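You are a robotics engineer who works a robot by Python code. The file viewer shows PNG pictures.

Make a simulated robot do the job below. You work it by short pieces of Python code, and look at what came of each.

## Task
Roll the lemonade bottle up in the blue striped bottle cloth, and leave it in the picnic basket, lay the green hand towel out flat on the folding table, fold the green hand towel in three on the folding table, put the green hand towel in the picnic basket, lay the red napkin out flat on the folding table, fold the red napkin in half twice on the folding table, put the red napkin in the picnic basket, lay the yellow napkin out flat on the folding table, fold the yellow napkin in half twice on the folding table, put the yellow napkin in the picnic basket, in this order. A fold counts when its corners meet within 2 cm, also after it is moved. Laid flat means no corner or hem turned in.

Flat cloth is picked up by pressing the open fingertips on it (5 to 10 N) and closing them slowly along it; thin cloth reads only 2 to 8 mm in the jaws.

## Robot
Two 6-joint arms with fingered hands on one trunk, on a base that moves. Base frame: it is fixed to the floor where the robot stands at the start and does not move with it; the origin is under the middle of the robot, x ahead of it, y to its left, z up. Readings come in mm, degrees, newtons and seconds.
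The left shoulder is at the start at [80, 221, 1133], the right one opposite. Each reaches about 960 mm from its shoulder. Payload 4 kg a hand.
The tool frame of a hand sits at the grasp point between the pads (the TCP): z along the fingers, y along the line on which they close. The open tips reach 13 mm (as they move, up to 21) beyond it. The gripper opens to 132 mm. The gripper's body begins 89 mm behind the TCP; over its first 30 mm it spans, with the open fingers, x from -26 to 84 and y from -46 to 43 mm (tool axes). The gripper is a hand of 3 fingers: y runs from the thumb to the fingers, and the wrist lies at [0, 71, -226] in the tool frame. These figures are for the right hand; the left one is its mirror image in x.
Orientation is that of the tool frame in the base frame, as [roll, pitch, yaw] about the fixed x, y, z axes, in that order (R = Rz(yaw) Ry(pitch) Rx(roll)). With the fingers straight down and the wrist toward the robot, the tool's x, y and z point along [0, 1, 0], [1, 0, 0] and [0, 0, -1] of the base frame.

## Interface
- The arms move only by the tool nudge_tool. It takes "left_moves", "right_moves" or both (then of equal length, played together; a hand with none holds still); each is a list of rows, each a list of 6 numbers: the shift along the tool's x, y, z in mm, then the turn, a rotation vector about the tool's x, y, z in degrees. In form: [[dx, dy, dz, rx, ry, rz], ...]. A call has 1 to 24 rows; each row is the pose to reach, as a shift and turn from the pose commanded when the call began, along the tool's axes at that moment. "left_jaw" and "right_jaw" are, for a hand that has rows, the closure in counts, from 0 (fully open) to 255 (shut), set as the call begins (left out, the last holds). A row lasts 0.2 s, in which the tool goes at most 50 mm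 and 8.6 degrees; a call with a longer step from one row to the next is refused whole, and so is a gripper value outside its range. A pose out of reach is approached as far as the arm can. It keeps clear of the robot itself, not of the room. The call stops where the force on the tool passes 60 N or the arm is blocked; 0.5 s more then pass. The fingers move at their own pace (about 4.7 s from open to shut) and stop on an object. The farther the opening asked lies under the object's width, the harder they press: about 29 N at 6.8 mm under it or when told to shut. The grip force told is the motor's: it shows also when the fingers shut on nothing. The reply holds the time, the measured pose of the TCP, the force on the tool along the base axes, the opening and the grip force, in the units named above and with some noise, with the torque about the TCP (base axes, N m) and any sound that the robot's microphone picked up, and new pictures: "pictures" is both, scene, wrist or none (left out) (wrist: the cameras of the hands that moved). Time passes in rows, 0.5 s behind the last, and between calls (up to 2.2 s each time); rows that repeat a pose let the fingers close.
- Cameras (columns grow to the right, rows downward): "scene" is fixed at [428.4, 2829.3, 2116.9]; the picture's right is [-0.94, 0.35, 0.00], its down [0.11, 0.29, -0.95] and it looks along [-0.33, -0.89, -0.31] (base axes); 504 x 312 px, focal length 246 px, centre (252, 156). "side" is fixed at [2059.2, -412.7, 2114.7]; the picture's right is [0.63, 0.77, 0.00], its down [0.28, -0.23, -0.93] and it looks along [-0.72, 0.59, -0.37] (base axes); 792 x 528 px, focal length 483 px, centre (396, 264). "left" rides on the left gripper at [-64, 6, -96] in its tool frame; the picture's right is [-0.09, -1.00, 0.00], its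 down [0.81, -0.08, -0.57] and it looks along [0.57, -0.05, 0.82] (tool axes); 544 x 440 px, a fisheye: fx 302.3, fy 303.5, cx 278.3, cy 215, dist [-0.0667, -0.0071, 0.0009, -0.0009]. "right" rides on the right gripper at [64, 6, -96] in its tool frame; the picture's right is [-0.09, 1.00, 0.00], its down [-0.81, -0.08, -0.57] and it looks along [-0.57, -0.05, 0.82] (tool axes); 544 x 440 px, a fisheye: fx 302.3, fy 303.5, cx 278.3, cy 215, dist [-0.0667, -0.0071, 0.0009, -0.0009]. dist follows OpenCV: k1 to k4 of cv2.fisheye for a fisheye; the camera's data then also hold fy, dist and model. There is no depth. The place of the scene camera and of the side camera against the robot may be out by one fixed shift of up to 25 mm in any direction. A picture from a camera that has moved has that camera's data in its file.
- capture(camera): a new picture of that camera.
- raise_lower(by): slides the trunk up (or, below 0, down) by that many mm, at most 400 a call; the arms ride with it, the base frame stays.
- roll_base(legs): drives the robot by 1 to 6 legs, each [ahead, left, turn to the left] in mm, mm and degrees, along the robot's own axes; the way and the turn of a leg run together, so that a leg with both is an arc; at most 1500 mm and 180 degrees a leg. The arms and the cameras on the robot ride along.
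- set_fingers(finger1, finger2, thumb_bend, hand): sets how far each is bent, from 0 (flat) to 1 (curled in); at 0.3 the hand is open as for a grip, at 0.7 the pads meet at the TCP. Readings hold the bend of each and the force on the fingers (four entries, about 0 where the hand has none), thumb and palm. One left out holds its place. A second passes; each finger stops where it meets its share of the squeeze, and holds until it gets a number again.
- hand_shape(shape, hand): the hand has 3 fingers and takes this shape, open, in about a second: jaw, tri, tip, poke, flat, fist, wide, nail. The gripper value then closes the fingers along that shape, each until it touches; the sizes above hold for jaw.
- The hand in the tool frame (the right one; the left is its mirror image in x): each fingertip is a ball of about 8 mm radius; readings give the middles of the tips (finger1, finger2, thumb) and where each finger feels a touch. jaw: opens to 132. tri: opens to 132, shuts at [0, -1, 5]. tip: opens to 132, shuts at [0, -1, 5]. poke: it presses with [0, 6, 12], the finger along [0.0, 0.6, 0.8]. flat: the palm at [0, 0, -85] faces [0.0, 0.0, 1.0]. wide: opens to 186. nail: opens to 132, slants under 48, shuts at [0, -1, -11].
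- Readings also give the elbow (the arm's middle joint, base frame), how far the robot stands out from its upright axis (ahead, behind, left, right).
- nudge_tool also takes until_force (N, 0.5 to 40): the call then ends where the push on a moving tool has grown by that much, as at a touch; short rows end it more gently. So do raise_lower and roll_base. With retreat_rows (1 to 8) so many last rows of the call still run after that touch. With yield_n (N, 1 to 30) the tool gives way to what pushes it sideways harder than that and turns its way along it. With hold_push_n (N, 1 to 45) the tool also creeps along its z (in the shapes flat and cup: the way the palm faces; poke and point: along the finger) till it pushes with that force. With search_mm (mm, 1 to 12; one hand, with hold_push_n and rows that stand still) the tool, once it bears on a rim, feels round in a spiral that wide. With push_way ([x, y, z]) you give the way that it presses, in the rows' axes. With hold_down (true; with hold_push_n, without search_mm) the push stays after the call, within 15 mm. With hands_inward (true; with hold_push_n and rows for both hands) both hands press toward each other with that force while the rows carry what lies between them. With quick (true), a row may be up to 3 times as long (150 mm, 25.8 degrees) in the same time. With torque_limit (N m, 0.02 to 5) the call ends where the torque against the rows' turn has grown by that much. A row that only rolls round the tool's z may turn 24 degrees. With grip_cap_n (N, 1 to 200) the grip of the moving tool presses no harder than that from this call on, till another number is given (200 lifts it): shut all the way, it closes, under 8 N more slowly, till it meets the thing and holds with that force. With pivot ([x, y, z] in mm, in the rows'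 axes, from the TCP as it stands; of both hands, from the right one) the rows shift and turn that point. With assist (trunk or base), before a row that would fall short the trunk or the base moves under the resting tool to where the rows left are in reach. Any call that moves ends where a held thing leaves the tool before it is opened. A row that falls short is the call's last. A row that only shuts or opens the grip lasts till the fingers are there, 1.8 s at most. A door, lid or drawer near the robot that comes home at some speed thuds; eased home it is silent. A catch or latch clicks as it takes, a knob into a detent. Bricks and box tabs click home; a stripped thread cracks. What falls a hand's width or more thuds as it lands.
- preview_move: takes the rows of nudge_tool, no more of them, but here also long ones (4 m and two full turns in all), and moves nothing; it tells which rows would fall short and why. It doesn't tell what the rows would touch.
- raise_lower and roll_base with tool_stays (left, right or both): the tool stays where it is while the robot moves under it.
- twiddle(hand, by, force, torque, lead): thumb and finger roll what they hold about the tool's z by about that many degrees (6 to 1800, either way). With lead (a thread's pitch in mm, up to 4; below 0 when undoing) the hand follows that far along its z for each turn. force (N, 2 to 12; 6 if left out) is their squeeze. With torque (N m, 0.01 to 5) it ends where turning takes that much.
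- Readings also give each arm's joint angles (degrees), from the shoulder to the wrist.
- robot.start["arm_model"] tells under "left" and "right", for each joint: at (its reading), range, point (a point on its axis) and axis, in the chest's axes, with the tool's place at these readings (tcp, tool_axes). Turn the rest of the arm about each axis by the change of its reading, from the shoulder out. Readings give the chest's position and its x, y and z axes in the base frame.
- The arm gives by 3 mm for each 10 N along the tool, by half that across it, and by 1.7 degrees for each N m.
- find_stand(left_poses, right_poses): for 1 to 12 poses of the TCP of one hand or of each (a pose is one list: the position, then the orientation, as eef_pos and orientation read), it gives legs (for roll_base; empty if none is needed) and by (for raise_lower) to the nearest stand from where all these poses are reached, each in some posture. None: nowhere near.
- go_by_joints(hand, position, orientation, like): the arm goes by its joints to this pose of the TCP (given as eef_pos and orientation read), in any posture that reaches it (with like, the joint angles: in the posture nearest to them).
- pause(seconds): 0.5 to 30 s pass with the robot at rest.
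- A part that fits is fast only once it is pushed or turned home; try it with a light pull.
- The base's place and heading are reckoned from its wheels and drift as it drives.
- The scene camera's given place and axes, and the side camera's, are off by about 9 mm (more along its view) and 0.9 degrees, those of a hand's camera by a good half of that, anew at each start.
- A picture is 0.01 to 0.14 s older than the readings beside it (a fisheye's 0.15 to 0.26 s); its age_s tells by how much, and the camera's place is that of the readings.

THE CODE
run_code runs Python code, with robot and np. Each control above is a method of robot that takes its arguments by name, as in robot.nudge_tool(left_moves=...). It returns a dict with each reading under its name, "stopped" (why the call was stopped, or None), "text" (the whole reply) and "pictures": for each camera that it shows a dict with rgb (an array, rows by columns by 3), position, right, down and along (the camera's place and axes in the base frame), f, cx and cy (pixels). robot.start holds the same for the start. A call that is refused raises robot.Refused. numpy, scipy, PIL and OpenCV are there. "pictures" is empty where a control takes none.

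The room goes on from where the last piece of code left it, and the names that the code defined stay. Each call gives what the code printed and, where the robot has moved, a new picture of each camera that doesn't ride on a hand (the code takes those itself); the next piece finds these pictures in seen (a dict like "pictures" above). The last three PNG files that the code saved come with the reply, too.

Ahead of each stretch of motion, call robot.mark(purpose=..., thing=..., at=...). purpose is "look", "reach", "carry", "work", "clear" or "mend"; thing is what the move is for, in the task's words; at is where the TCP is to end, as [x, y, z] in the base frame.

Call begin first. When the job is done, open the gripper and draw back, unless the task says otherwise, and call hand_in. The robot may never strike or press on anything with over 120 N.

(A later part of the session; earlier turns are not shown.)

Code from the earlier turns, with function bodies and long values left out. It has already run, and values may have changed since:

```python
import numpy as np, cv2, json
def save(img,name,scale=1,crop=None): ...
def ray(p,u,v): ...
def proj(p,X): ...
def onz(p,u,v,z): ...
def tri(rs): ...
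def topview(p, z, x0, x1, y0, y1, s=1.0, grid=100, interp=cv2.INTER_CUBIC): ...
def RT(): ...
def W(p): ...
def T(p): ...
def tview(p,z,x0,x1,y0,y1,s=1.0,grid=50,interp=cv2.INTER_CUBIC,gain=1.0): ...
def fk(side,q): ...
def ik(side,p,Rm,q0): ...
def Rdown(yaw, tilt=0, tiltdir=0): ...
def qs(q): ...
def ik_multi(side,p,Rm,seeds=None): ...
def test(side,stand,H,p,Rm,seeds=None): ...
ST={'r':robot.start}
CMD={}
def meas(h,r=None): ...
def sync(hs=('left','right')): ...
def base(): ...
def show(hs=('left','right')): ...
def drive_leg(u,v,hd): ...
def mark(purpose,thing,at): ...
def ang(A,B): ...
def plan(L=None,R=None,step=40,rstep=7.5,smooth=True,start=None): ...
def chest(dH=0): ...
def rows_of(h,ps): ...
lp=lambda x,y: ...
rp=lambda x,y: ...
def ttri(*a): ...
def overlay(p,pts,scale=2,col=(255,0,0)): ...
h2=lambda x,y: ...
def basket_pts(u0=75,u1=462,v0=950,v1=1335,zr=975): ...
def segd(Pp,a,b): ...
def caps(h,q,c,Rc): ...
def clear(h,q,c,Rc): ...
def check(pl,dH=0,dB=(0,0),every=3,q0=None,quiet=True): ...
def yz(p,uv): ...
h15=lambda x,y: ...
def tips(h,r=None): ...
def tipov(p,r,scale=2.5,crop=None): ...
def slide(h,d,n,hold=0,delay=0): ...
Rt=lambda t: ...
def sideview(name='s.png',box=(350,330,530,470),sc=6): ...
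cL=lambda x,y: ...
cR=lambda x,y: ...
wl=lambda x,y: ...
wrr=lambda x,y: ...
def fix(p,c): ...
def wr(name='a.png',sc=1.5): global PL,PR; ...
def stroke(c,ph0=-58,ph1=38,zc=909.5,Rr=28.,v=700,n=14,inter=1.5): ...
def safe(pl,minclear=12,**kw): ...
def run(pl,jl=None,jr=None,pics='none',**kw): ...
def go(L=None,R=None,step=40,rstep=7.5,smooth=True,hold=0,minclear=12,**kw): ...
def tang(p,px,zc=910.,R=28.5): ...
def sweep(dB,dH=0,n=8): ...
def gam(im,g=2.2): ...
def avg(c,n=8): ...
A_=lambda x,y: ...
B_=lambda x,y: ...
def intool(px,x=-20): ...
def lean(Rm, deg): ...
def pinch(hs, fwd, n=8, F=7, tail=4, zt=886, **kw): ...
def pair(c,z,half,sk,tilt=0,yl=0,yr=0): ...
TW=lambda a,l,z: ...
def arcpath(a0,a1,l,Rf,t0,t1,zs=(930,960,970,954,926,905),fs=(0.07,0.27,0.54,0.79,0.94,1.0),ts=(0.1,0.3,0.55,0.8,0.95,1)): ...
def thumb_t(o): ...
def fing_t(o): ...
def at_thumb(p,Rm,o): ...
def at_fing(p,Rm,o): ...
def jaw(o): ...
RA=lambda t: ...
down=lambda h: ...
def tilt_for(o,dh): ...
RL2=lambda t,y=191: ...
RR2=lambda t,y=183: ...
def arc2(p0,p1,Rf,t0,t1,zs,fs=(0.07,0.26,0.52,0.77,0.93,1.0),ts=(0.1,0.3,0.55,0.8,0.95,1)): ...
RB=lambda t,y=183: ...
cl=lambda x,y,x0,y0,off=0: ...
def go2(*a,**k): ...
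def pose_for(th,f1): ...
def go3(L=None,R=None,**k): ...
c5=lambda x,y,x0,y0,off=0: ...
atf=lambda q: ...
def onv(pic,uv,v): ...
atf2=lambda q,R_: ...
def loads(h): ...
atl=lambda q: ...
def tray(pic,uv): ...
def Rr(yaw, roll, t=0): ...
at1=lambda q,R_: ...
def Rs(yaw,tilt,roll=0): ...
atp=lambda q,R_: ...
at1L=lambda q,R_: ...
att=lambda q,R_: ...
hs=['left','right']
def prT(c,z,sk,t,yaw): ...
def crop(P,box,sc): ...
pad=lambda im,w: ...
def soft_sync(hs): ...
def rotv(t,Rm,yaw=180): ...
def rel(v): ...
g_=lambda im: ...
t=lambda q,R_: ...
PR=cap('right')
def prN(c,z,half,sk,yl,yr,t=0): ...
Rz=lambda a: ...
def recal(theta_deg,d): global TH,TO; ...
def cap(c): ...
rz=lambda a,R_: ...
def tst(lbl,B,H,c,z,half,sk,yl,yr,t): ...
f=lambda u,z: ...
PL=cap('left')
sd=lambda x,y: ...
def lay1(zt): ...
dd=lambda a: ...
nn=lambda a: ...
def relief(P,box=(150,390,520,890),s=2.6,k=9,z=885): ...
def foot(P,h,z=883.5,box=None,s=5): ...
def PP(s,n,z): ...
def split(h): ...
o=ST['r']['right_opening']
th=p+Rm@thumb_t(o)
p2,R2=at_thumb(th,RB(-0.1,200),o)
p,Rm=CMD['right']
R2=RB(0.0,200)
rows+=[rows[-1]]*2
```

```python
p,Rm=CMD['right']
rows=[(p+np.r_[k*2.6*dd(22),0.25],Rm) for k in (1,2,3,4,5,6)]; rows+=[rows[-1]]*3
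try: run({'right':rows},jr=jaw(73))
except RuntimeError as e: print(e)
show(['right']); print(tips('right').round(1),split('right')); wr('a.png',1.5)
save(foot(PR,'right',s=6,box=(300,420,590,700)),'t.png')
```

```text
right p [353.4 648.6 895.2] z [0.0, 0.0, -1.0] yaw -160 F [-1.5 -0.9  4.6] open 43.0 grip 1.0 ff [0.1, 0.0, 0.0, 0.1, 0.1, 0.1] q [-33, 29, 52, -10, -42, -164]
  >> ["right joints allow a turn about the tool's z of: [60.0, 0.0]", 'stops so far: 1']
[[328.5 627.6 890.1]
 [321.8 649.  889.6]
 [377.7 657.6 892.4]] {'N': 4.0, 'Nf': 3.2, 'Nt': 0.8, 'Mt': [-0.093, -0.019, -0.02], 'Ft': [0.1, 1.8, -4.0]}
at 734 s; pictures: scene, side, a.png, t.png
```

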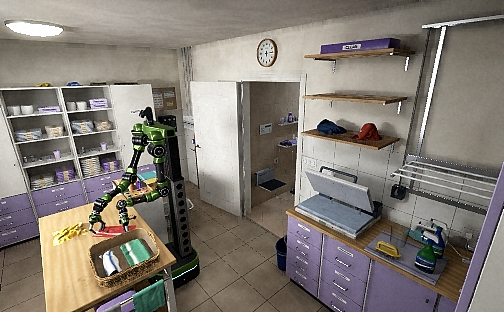

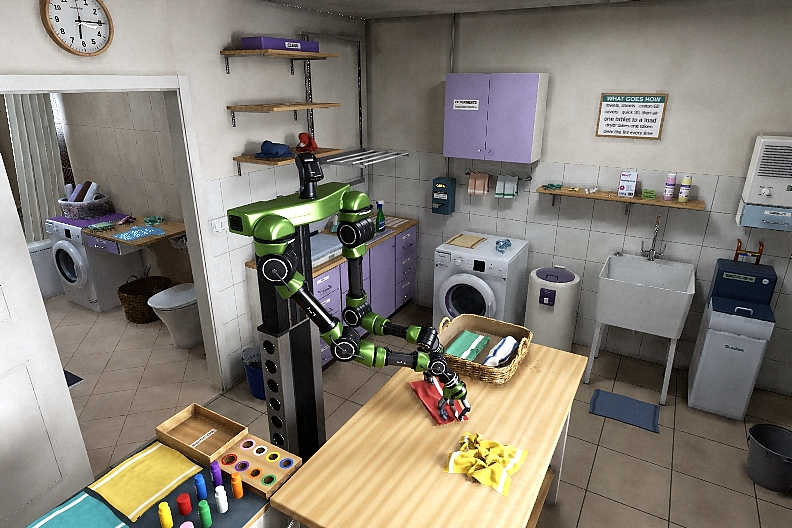

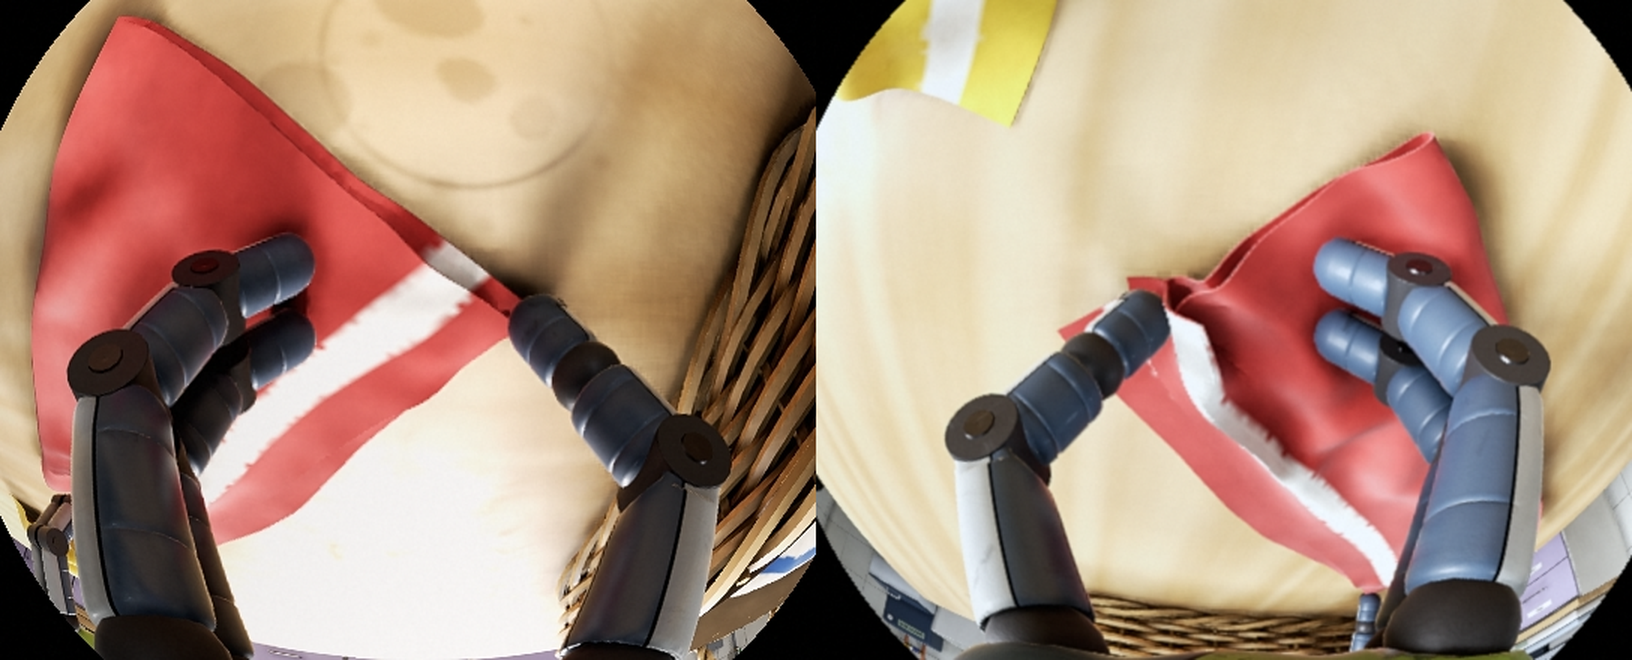

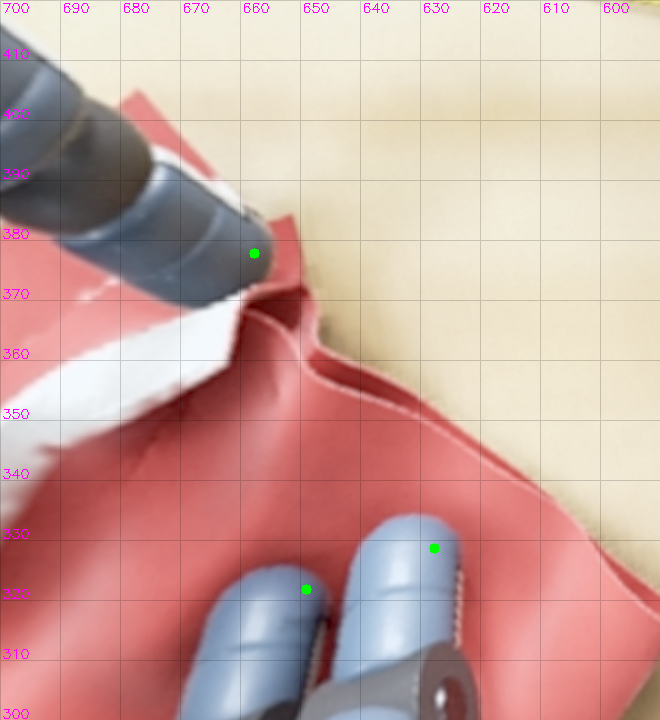

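```python
sync(); pL,RL_=CMD['left']; pR,RR_=CMD['right']
mark('mend','red napkin',pR+[0,0,40])
go3([(pL+[0,0,5],RL_),(pL+[0,0,40],RL_)],[(pR+[0,0,5],RR_),(pR+[0,0,40],RR_)],step=[4,10],minclear=-14,jl=jaw(50),jr=jaw(44))
show(); wr('a.png',1.5)
save(np.hstack([g_(tview(PL,884,60,430,560,920,s=2)),g_(tview(PR,884,60,430,560,920,s=2))]),'t.png')
save(avg('side',8),'s.png',10,(395,360,485,440))
```

```text
left rows 5 worst 0.0@0 maxjump 2 end [1, -6, 106, -40, -94, -99] clear 55 hand/basket
right rows 5 worst 0.0@3 maxjump 3 end [-33, 27, 61, -9, -50, -166] clear 84 hand/table
  arm-arm 69 fore/fore
left p [180.5 844.2 935.1] z [0.0, -0.01, -1.0] yaw -96 F [-0.7 -0.  -0.1] open 50.9 grip 0.1 ff [0.1, 0.0, 0.0, 0.0, 0.0, 0.1] q [1, -7, 106, -40, -94, -99]
right p [353.8 648.3 933.6] z [0.0, 0.0, -1.0] yaw -160 F [-0.1 -0.4 -0.5] open 42.6 grip 0.1 ff [0.0, 0.0, 0.0, 0.0, 0.0, 0.0] q [-33, 27, 62, -9, -50, -166]
  >> ["left joints allow a turn about the tool's z of: [60.0, -30.0]", "right joints allow a turn about the tool's z of: [80.0, 0.0]", 'stops so far: 1']
at 736 s; pictures: scene, side, a.png, t.png, s.png
```

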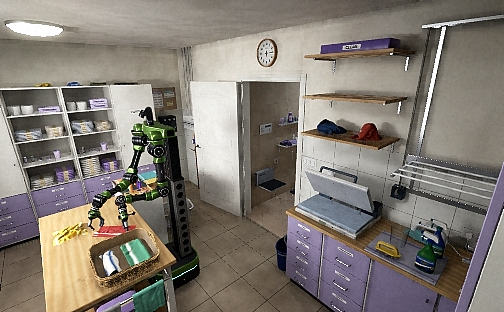

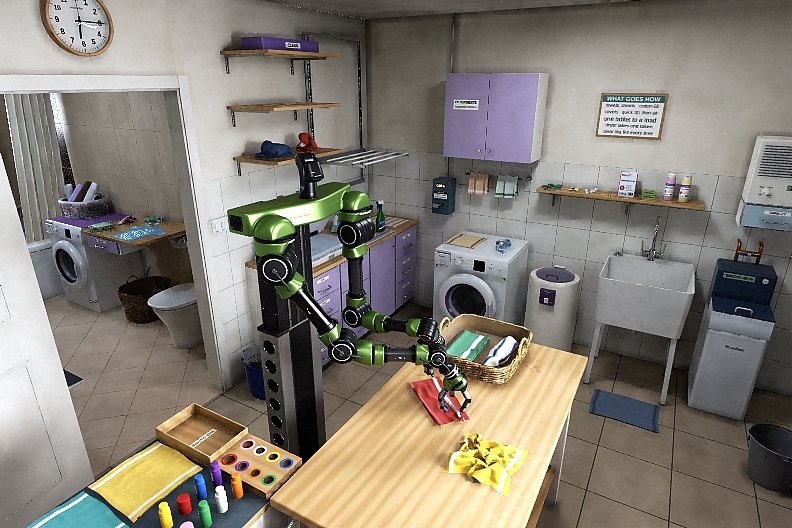

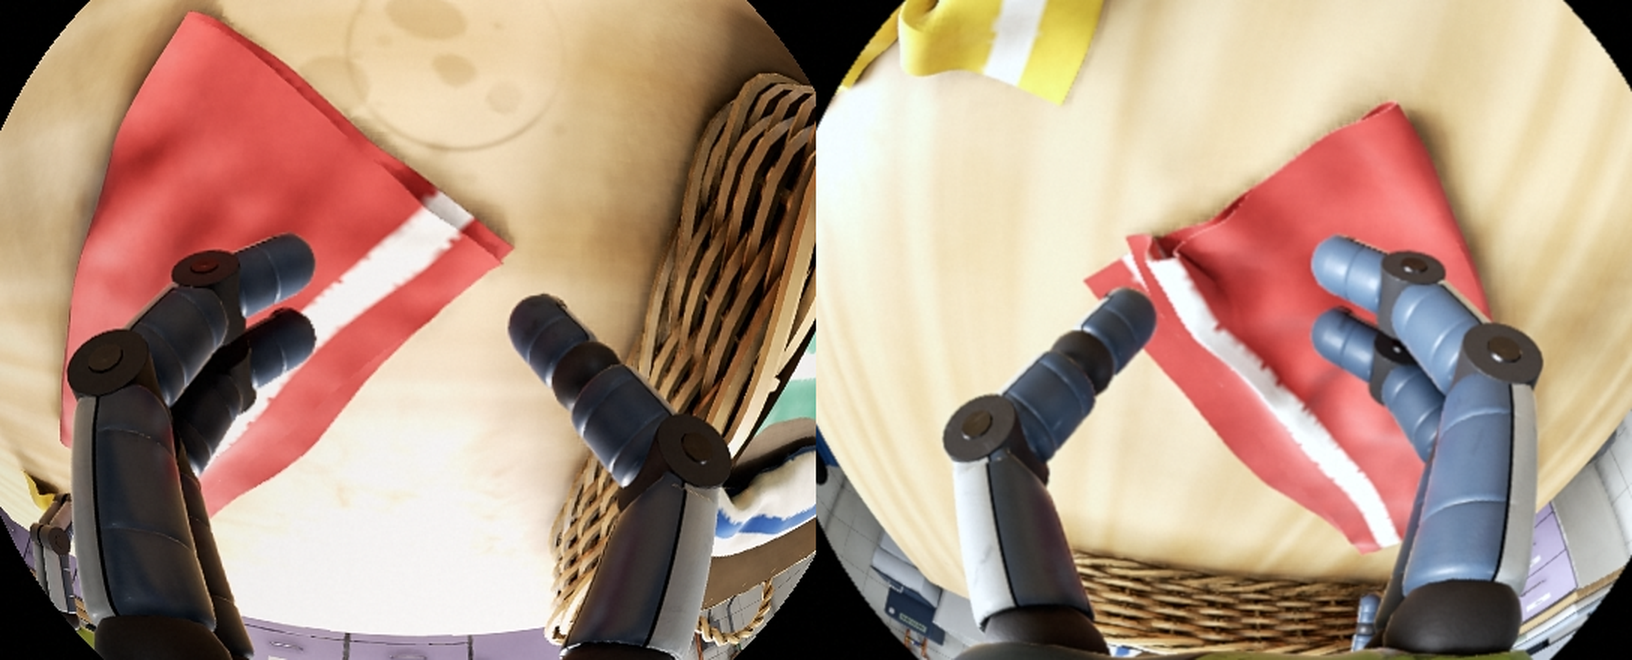

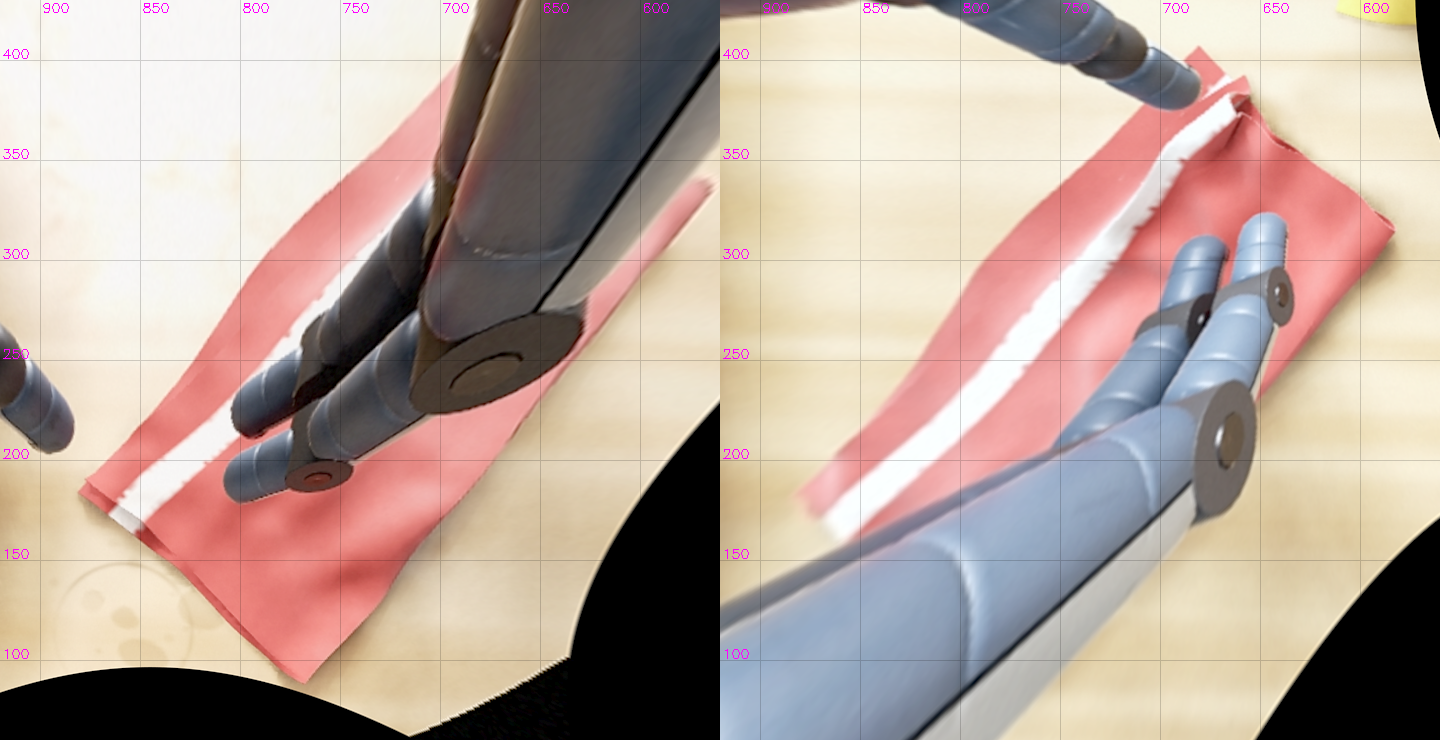

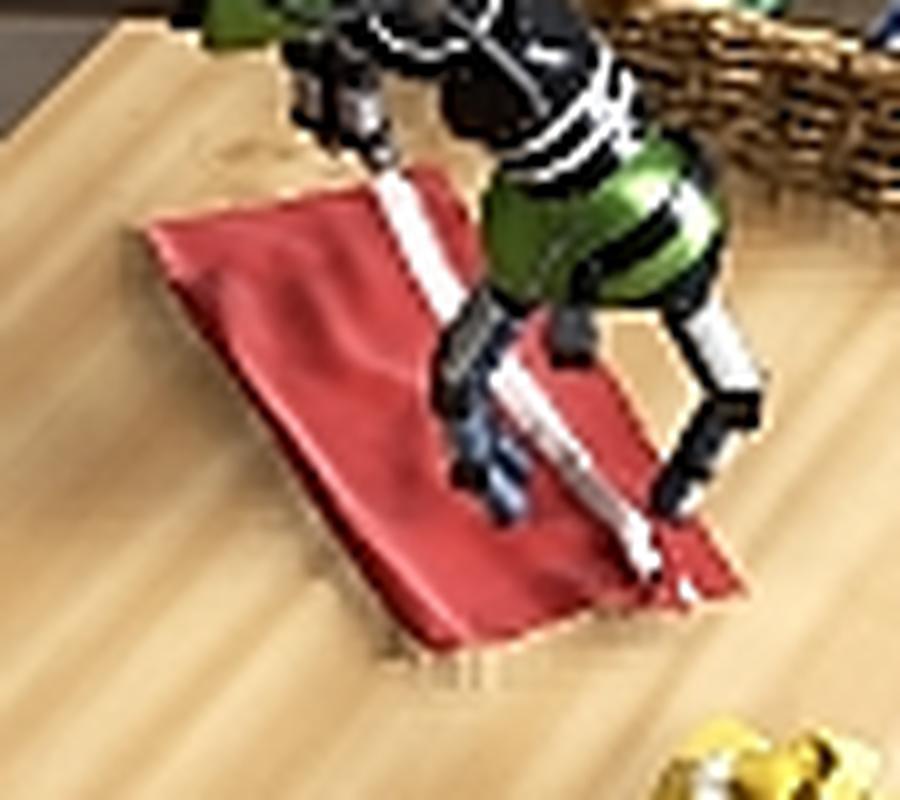

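```python
def hand_pts(h,p,Rm,o):
    out=[]
    for x,sg in((12,1),(-12,1),(0,-1)):
        a=o/2+8
        pts=np.array([[x,sg*a,5],[x,sg*(0.72*a+22),-17],[x,sg*(0.35*a+36),-45],[x,sg*34,-92]],float)
        for i in range(3):
            for f in np.linspace(0,1,5): out.append(p+Rm@(pts[i]+f*(pts[i+1]-pts[i])))
    return np.array(out)
def hh(l,r,ol,orr):
    A=hand_pts('left',*l,ol); B=hand_pts('right',*r,orr); return np.linalg.norm(A[:,None]-B[None],axis=2).min()-21
def at_outer(h,q,Rm,o):
    t=fing_t(o)+[12 if h=='right' else -12,0,0]; return (np.array(q,float)-Rm@t,Rm)
RLs=Rr(200,-24,3); RRs=Rr(160,24,3)
an=at_outer('right',(320,610,897),RRs,14)
for q in ((372,657,903),(381,666,892),(404,695,892)):
    l=at_outer('left',q,RLs,14); print(q,'gap',round(hh(l,an,14,14)),'tips z',[(l[0]+RLs@np.array(t)).round(0).tolist() for t in ([-12,14.5,5],[12,14.5,5],[0,-15.5,4])])
print([(an[0]+RRs@np.array(t)).round(0).tolist() for t in ([12,14.5,5],[-12,14.5,5],[0,-15.5,4])])
l0=at_outer('left',(372,657,908),RLs,14)
L=[(np.r_[270,770,950],Rr(232,-14,2)),(l0[0]+[-4,8,22],RLs),l0]; R=[(np.r_[338,622,935],Rr(180,14,2)),(an[0]+[0,0,12],RRs),an]
check(plan(L,R,step=[30,25,10]))
```

```text
(372, 657, 903) gap 15 tips z [[372.0, 657.0, 903.0], [379.0, 636.0, 913.0], [403.0, 657.0, 911.0]]
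(381, 666, 892) gap 23 tips z [[381.0, 666.0, 892.0], [388.0, 645.0, 902.0], [412.0, 666.0, 900.0]]
(404, 695, 892) gap 57 tips z [[404.0, 695.0, 892.0], [411.0, 674.0, 902.0], [435.0, 695.0, 900.0]]
[[320.0, 610.0, 897.0], [327.0, 631.0, 907.0], [351.0, 610.0, 905.0]]
left rows 14 worst 0.0@9 maxjump 6 end [-7, 11, 79, -5, -42, -140] clear 85 cam/table
right rows 14 worst 0.0@10 maxjump 5 end [-29, 13, 74, -24, -44, -114] clear 74 cam/table
  arm-arm 39 hand/hand
at 736 s; pictures: none, as the robot has not moved
```

```python
mark('mend','red napkin',l0[0])
go(L,R,step=[30,25,10],minclear=-14,jl=jaw(14),jr=jaw(14))
run(plan(None,[(an[0]-[0,0,12],RRs)],step=2),until_force=5); soft_sync(['right'])
CMD['right']=(CMD['right'][0],CMD['right'][1])
run({'right':[CMD['right']]*4},hold_push_n=9,push_way=[float(x) for x in CMD['right'][1].T@np.array([0,0,-1.])])
show(); print(tips('left').round(1),tips('right').round(1)); wr('a.png',1.5)
save(np.hstack([foot(PL,'left',s=5,z=886,box=(300,430,590,720)),foot(PR,'right',s=5,z=886,box=(300,430,590,720))]),'t.png')
```

```text
left rows 14 worst 0.0@9 maxjump 6 end [-7, 11, 79, -5, -42, -140] clear 85 cam/table
right rows 14 worst 0.0@10 maxjump 5 end [-29, 13, 74, -24, -44, -114] clear 74 cam/table
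  arm-arm 39 hand/hand
left p [387.8 653.2 918. ] z [0.19, -0.36, -0.91] yaw -160 F [-0.4  1.1  0.2] open 13.7 grip 0.0 ff [0.0, 0.0, 0.1, 0.0, 0.1, 0.1] q [-7, 11, 79, -6, -42, -139]
right p [336.7 613.4 900. ] z [0.18, 0.37, -0.91] yaw 160 F [-1.3 -1.4  8.7] open 13.7 grip 0.2 ff [4.6, 0.0, 0.1, 0.0, 0.1, 0.0] q [-29, 14, 72, -24, -42, -113]
  >> ["right joints allow a turn about the tool's z of: [310.0, -30.0]", 'stops so far: 1']
[[370.5 657.1 907.7]
 [378.2 636.1 917.7]
 [404.2 657.7 915.1]] [[319.9 608.8 891.1]
 [327.5 630.6 899. ]
 [351.9 609.7 897.4]]
at 742 s; pictures: scene, side, a.png, t.png
```

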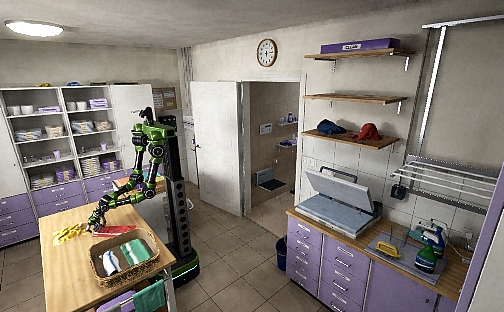

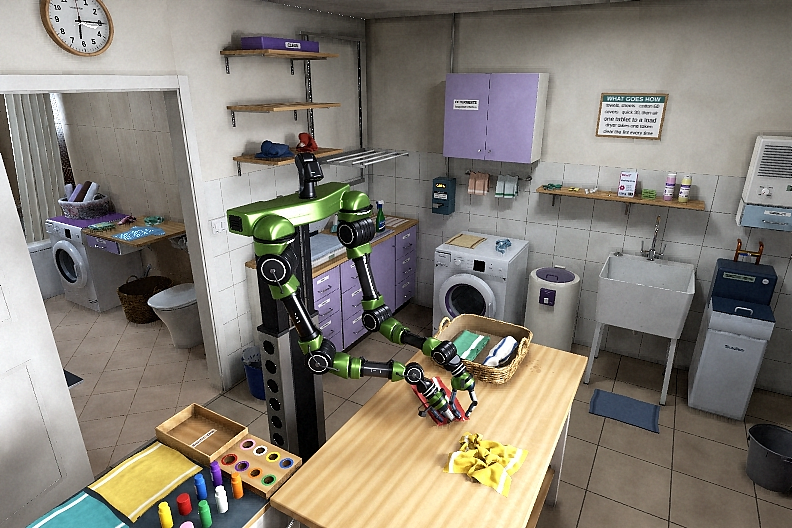

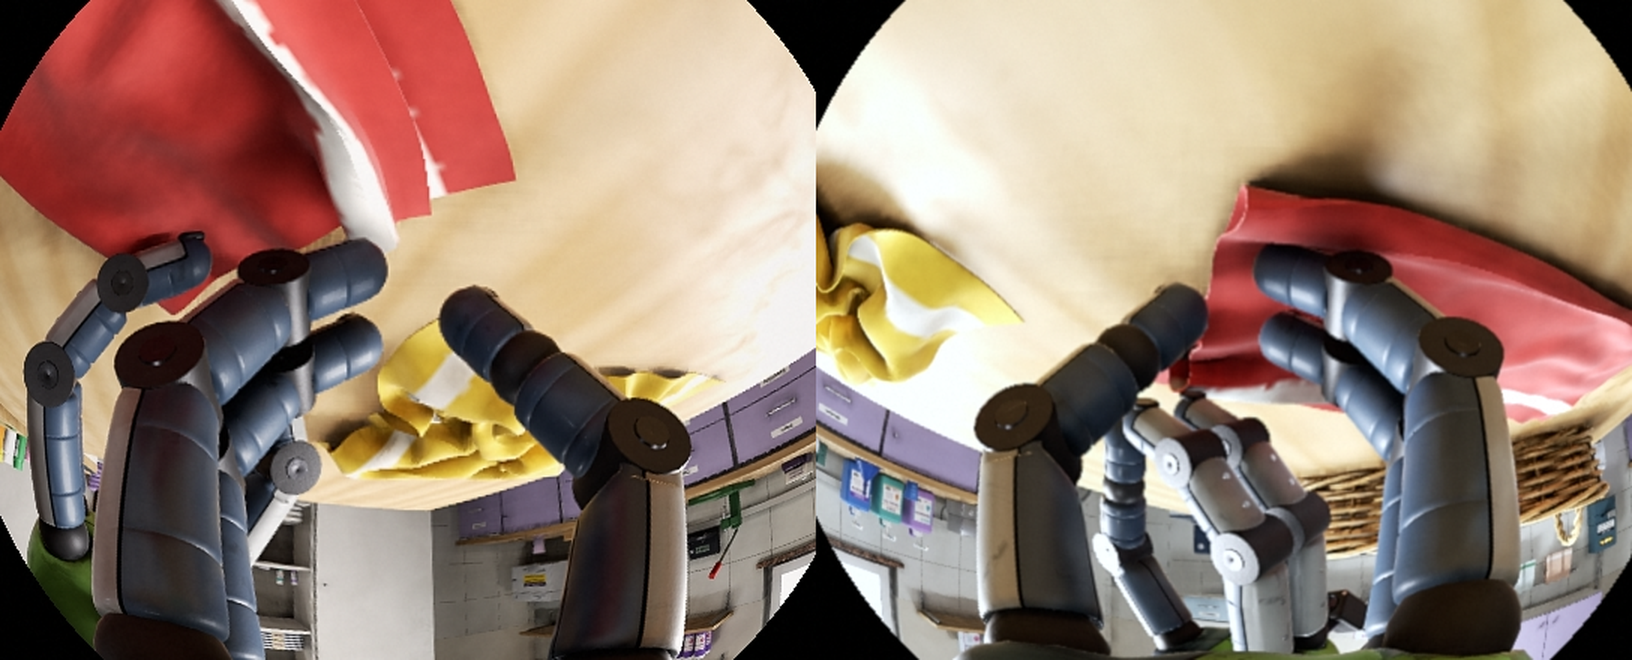

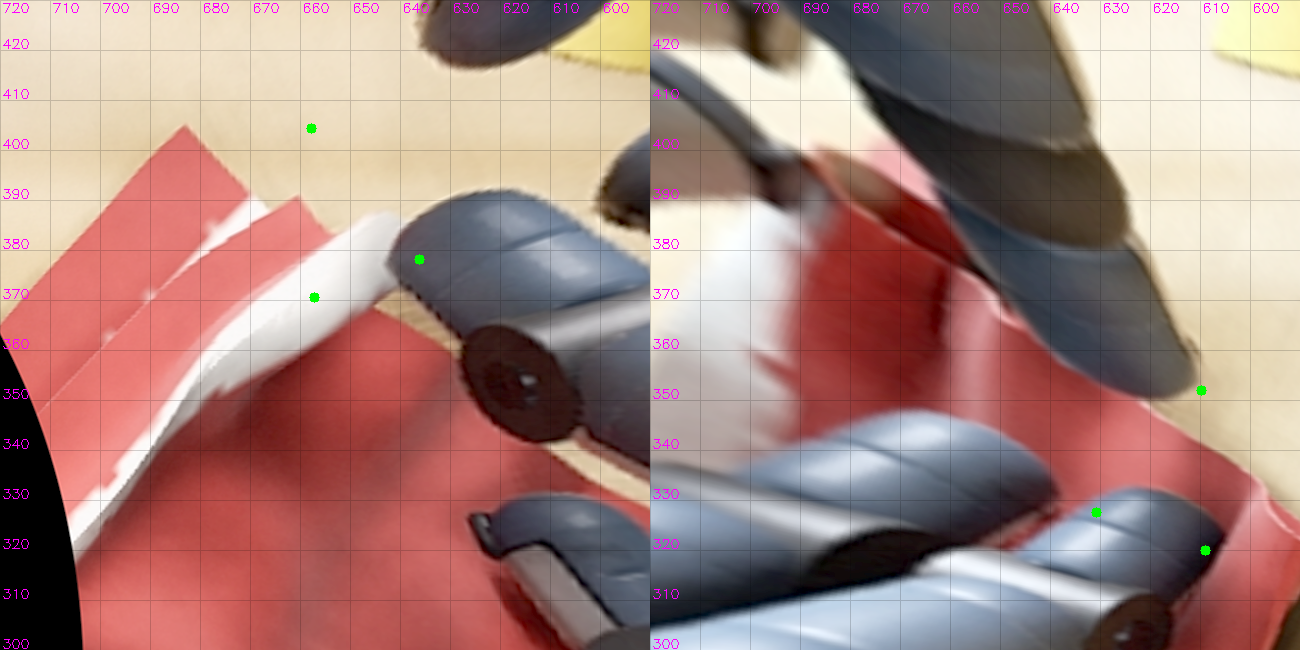

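```python
run(plan([at_outer('left',(369,663,903),RLs,14)],None,step=4))
run(plan([at_outer('left',(375,671,894),RLs,14),at_outer('left',(378,674.5,887),RLs,14)],None,step=1.5),until_force=3)
show(['left']); print(tips('left').round(1)); F=ST['r']['left_contact_force'][2]
p,Rm=meas('left'); CMD['left']=(p-[0,0,0.3*F],CMD['left'][1]); p0=p-[0,0,0.5]
im0=foot(cap('left'),'left',s=5,z=886,box=(300,430,590,720))
rows=[(p0+np.r_[k*3*dd(50),0],RLs) for k in range(1,7)]
run({'left':rows+[rows[-1]]})
show(); print(tips('left').round(1)); wr('a.png',1.5)
save(np.hstack([im0,foot(PL,'left',s=5,z=886,box=(300,430,590,720))]),'t.png')
```

```text
STOPPED stopped in row 15 (left hand): the force on the tool changed by as much as was asked; the commanded pose now lies on the row's line, as far along as the tool got
left p [393.6 669.6 901. ] z [0.19, -0.36, -0.91] yaw -160 F [-0.7  0.7  3.6] open 13.2 grip 0.0 ff [0.0, 0.1, 0.0, 0.0, 0.0, 0.1] q [-5, 12, 75, -4, -38, -142]
  >> ["left joints allow a turn about the tool's z of: [10.0, -330.0]", 'stops so far: 1', "stopped in row 15 (left hand): the force on the tool changed by as much as was asked; the commanded pose now lies on the row's line, as far along as the tool got"]
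[[378.2 672.7 891.2]
 [384.  652.5 900.7]
 [410.1 674.1 898.1]]
left p [404.6 683.6 900.9] z [0.19, -0.37, -0.91] yaw -160 F [0.4 0.5 0.4] open 13.0 grip 0.0 ff [0.0, 0.1, 0.0, 0.0, 0.0, 0.0] q [-3, 13, 73, -1, -38, -146]
right p [338.  613.5 901.3] z [0.18, 0.37, -0.91] yaw 160 F [ 0.4 -1.1  1.5] open 13.2 grip 0.1 ff [0.5, 0.0, 0.0, 0.0, 0.0, 0.0] q [-29, 14, 73, -24, -43, -113]
  >> ["left joints allow a turn about the tool's z of: [10.0, -170.0]", 'stops so far: 1']
[[388.7 686.8 889.8]
 [395.  666.5 900.7]
 [421.  688.1 898. ]]
at 749 s; pictures: scene, side, a.png, t.png
```

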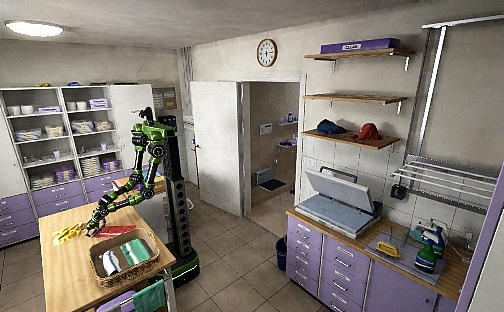

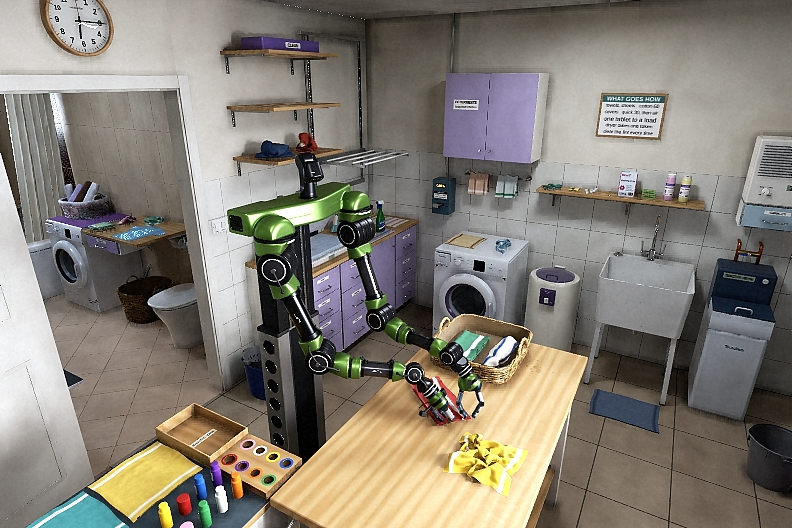

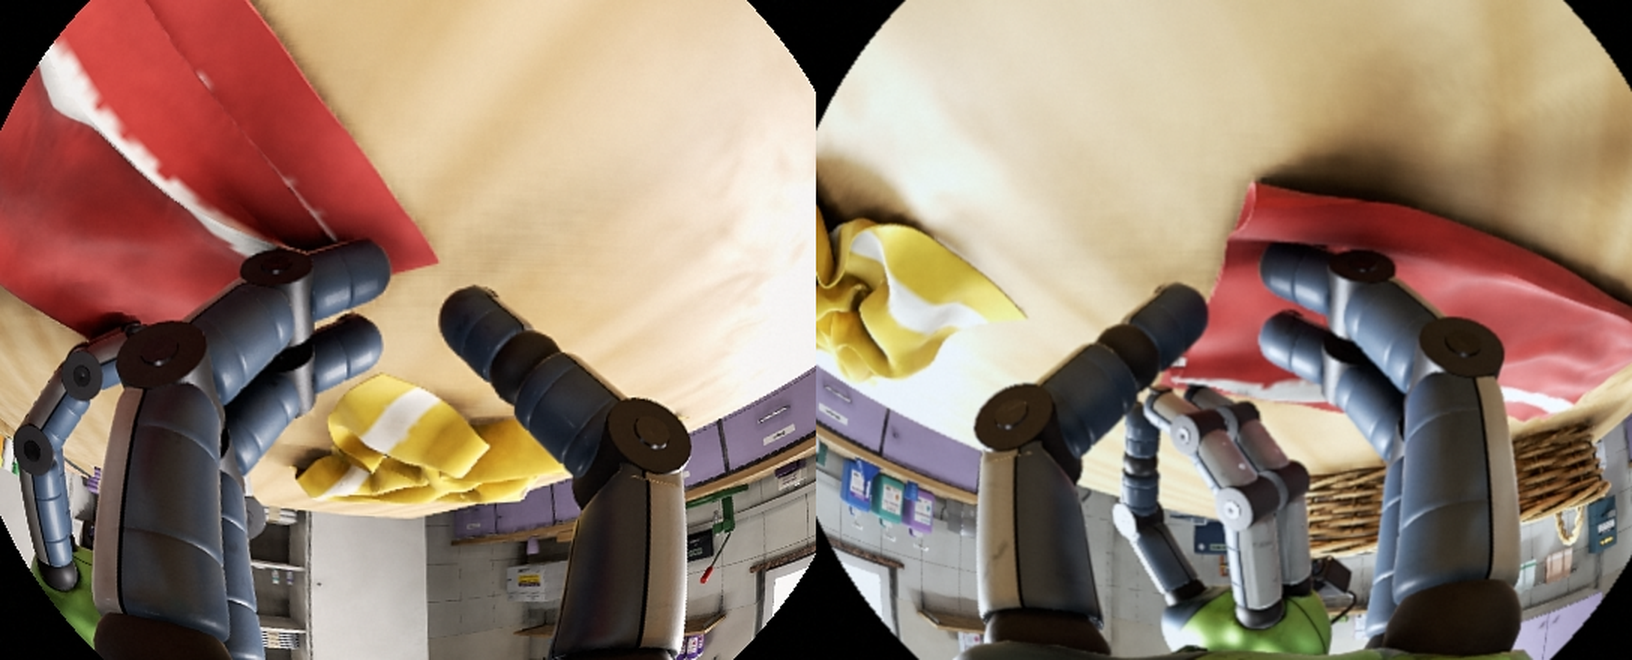

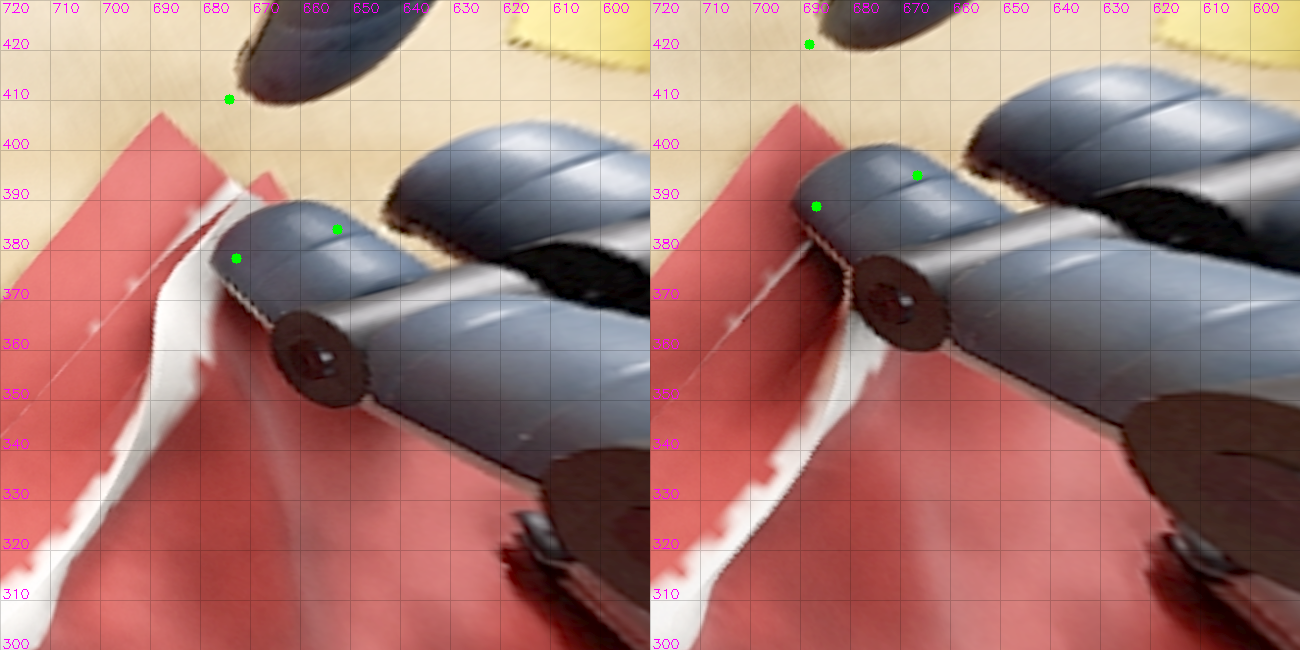

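```python
p,Rm=CMD['left']
go([(p+[0,0,6],Rm),(p+[-2,2,24],Rm)],None,step=[4,8],minclear=-14)
show(); wr('a.png',1.5); PL['rgb']=avg('left',5)
save(foot(PL,'left',s=6,z=885,box=(290,430,610,750)),'t.png'); save(g_(crop(PL,(60,20,330,230),4)),'b.png')
```

```text
left rows 4 worst 0.0@2 maxjump 2 end [-3, 13, 77, -1, -42, -146] clear 71 cam/table
  arm-arm 71 hand/hand
left p [402.2 685.7 924.4] z [0.19, -0.37, -0.91] yaw -160 F [0.1 0.1 0.1] open 13.0 grip 0.1 ff [0.0, 0.1, 0.0, 0.1, 0.1, 0.1] q [-3, 12, 78, -1, -42, -146]
right p [337.8 613.6 901.2] z [0.18, 0.37, -0.91] yaw 160 F [-0.3 -1.   2.4] open 13.0 grip 0.0 ff [0.8, 0.0, 0.0, 0.0, 0.1, 0.0] q [-29, 14, 73, -24, -43, -113]
  >> ["left joints allow a turn about the tool's z of: [10.0, -330.0]", 'stops so far: 1']
at 750 s; pictures: scene, side, a.png, t.png, b.png
```

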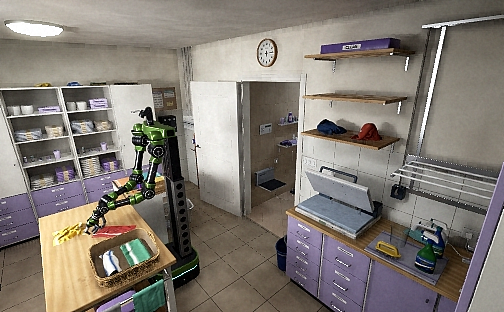

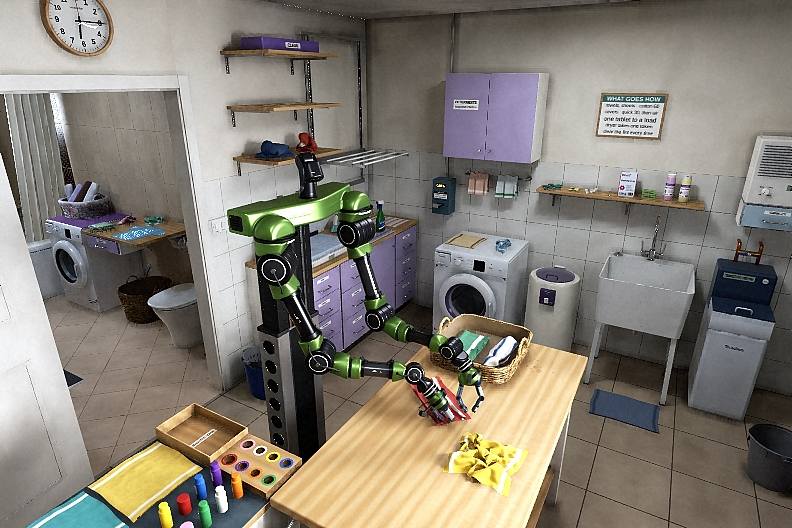

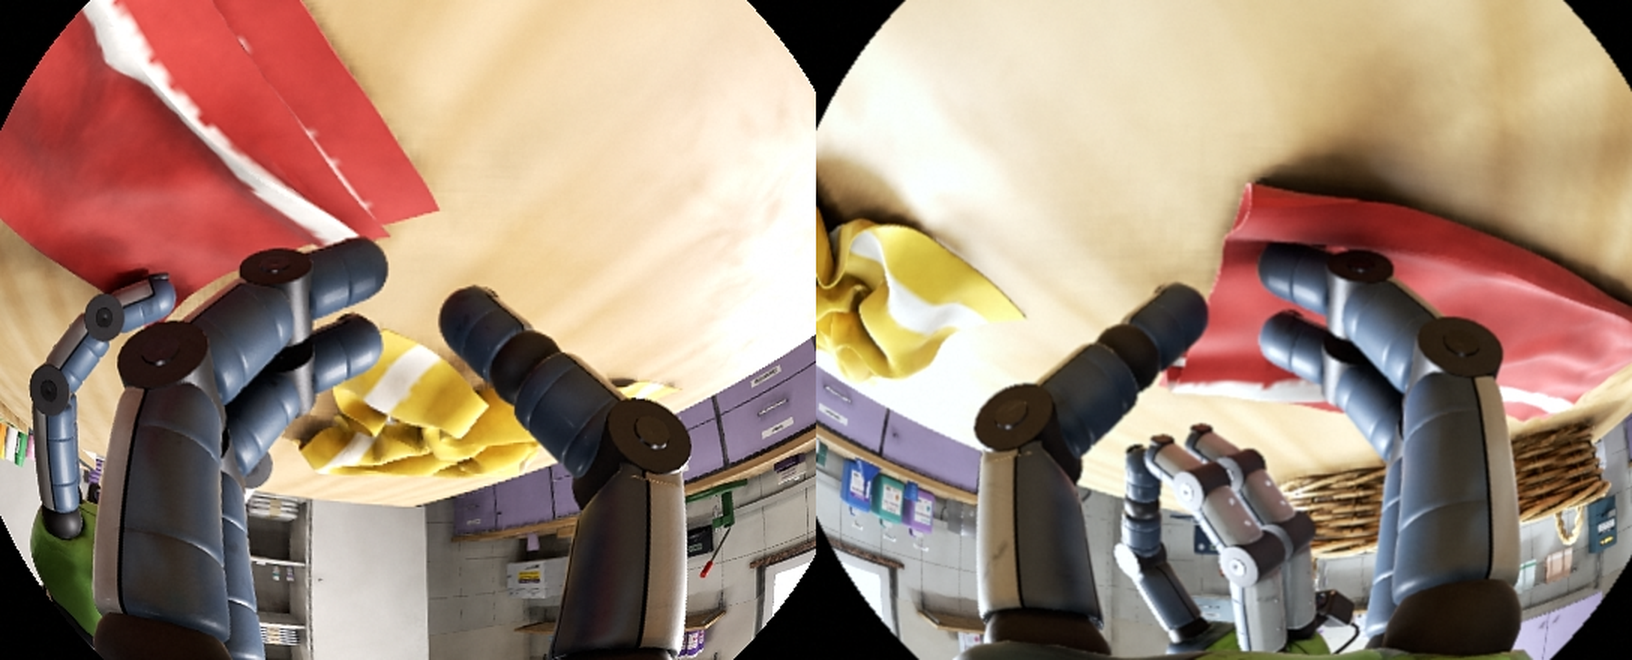

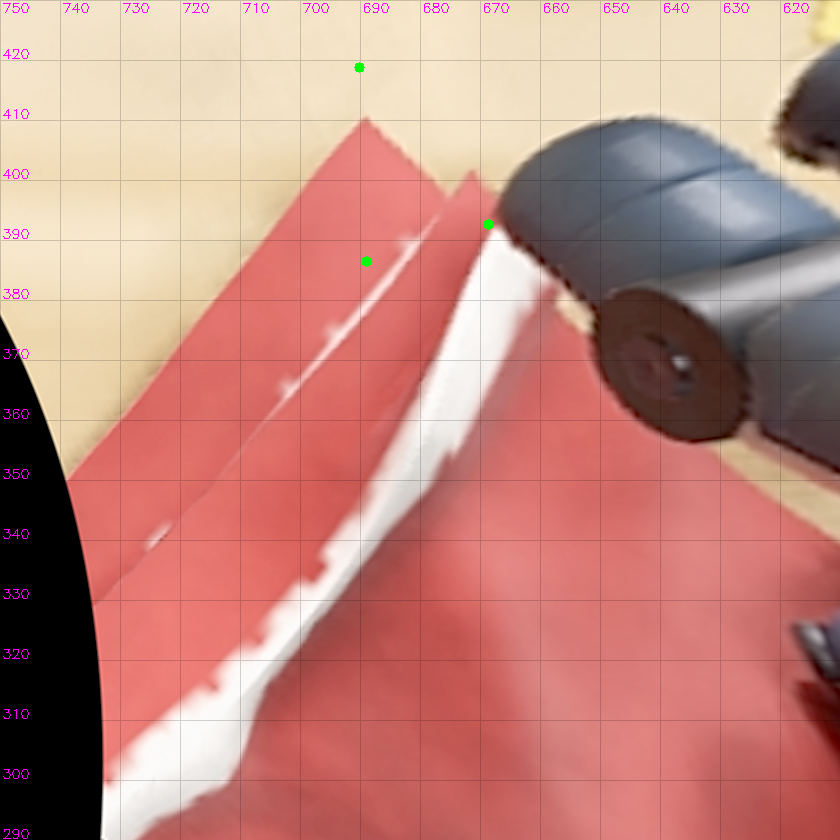

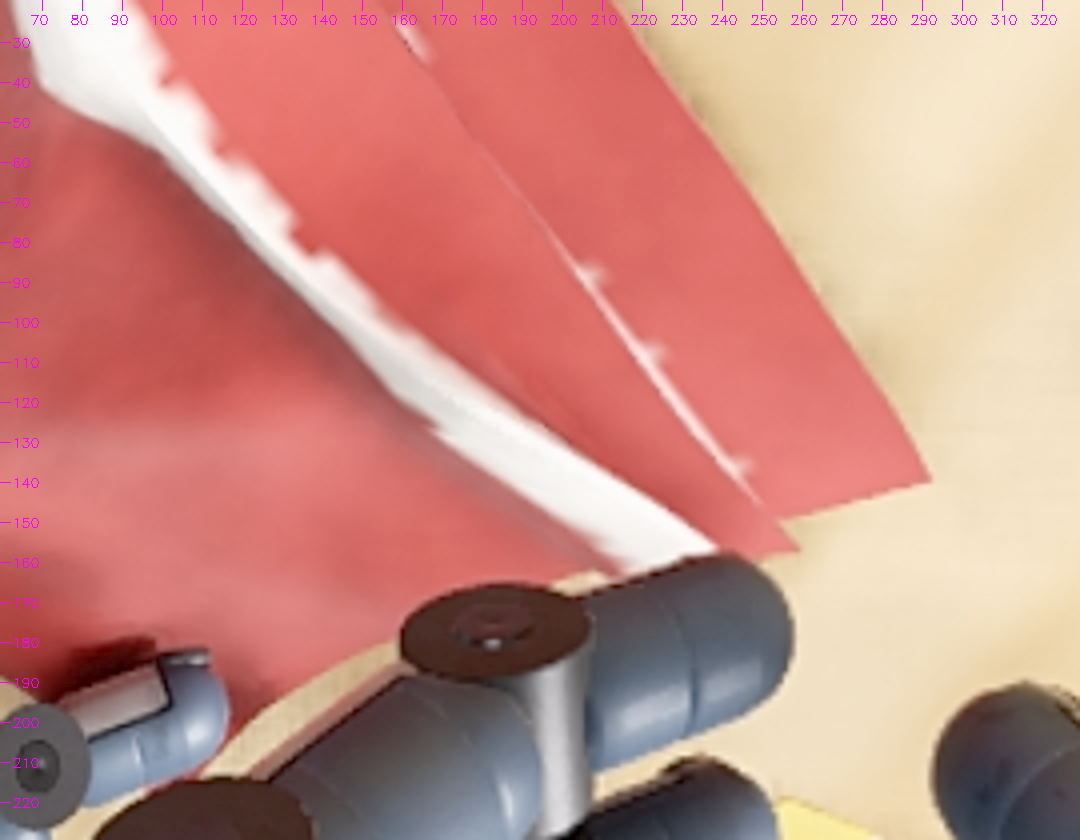

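```python
dn=lambda h:[float(x) for x in CMD[h][1].T@np.array([0,0,-1.])]
go([at_outer('left',(362,707,908),RLs,13),at_outer('left',(353.5,708,897),RLs,13)],None,step=[10,5],minclear=-14)
run(plan([at_outer('left',(353.5,708,887),RLs,13)],None,step=1.5),until_force=3)
soft_sync(hs); CMD['left']=(CMD['left'][0],CMD['left'][1])
run({'right':[CMD['right']]*4},hold_push_n=9,push_way=dn('right'),hold_down=True)
show(); print(tips('left').round(1)); wr('a.png',1.5)
save(foot(PL,'left',s=6,z=885,box=(290,430,610,750)),'t.png')
```

```text
left rows 6 worst 0.0@4 maxjump 2 end [-1, 8, 81, 2, -41, -150] clear 74 cam/table
  arm-arm 78 hand/hand
left p [368.7 704.4 901.1] z [0.19, -0.37, -0.91] yaw -160 F [-0.2  0.6  0.3] open 13.6 grip 0.1 ff [0.0, 0.0, 0.1, 0.0, 0.1, 0.0] q [-1, 7, 81, 2, -39, -149]
right p [338.1 613.9 900.2] z [0.18, 0.37, -0.91] yaw 160 F [-2.5 -1.8  9.6] open 13.4 grip 0.0 ff [5.2, 0.0, 0.0, 0.0, 0.0, 0.0] q [-29, 14, 72, -24, -42, -113]
  >> ["right joints allow a turn about the tool's z of: [310.0, -30.0]", 'stops so far: 1']
[[352.4 707.9 889.5]
 [359.  687.3 900.9]
 [385.1 708.8 898.2]]
at 755 s; pictures: scene, side, a.png, t.png
```

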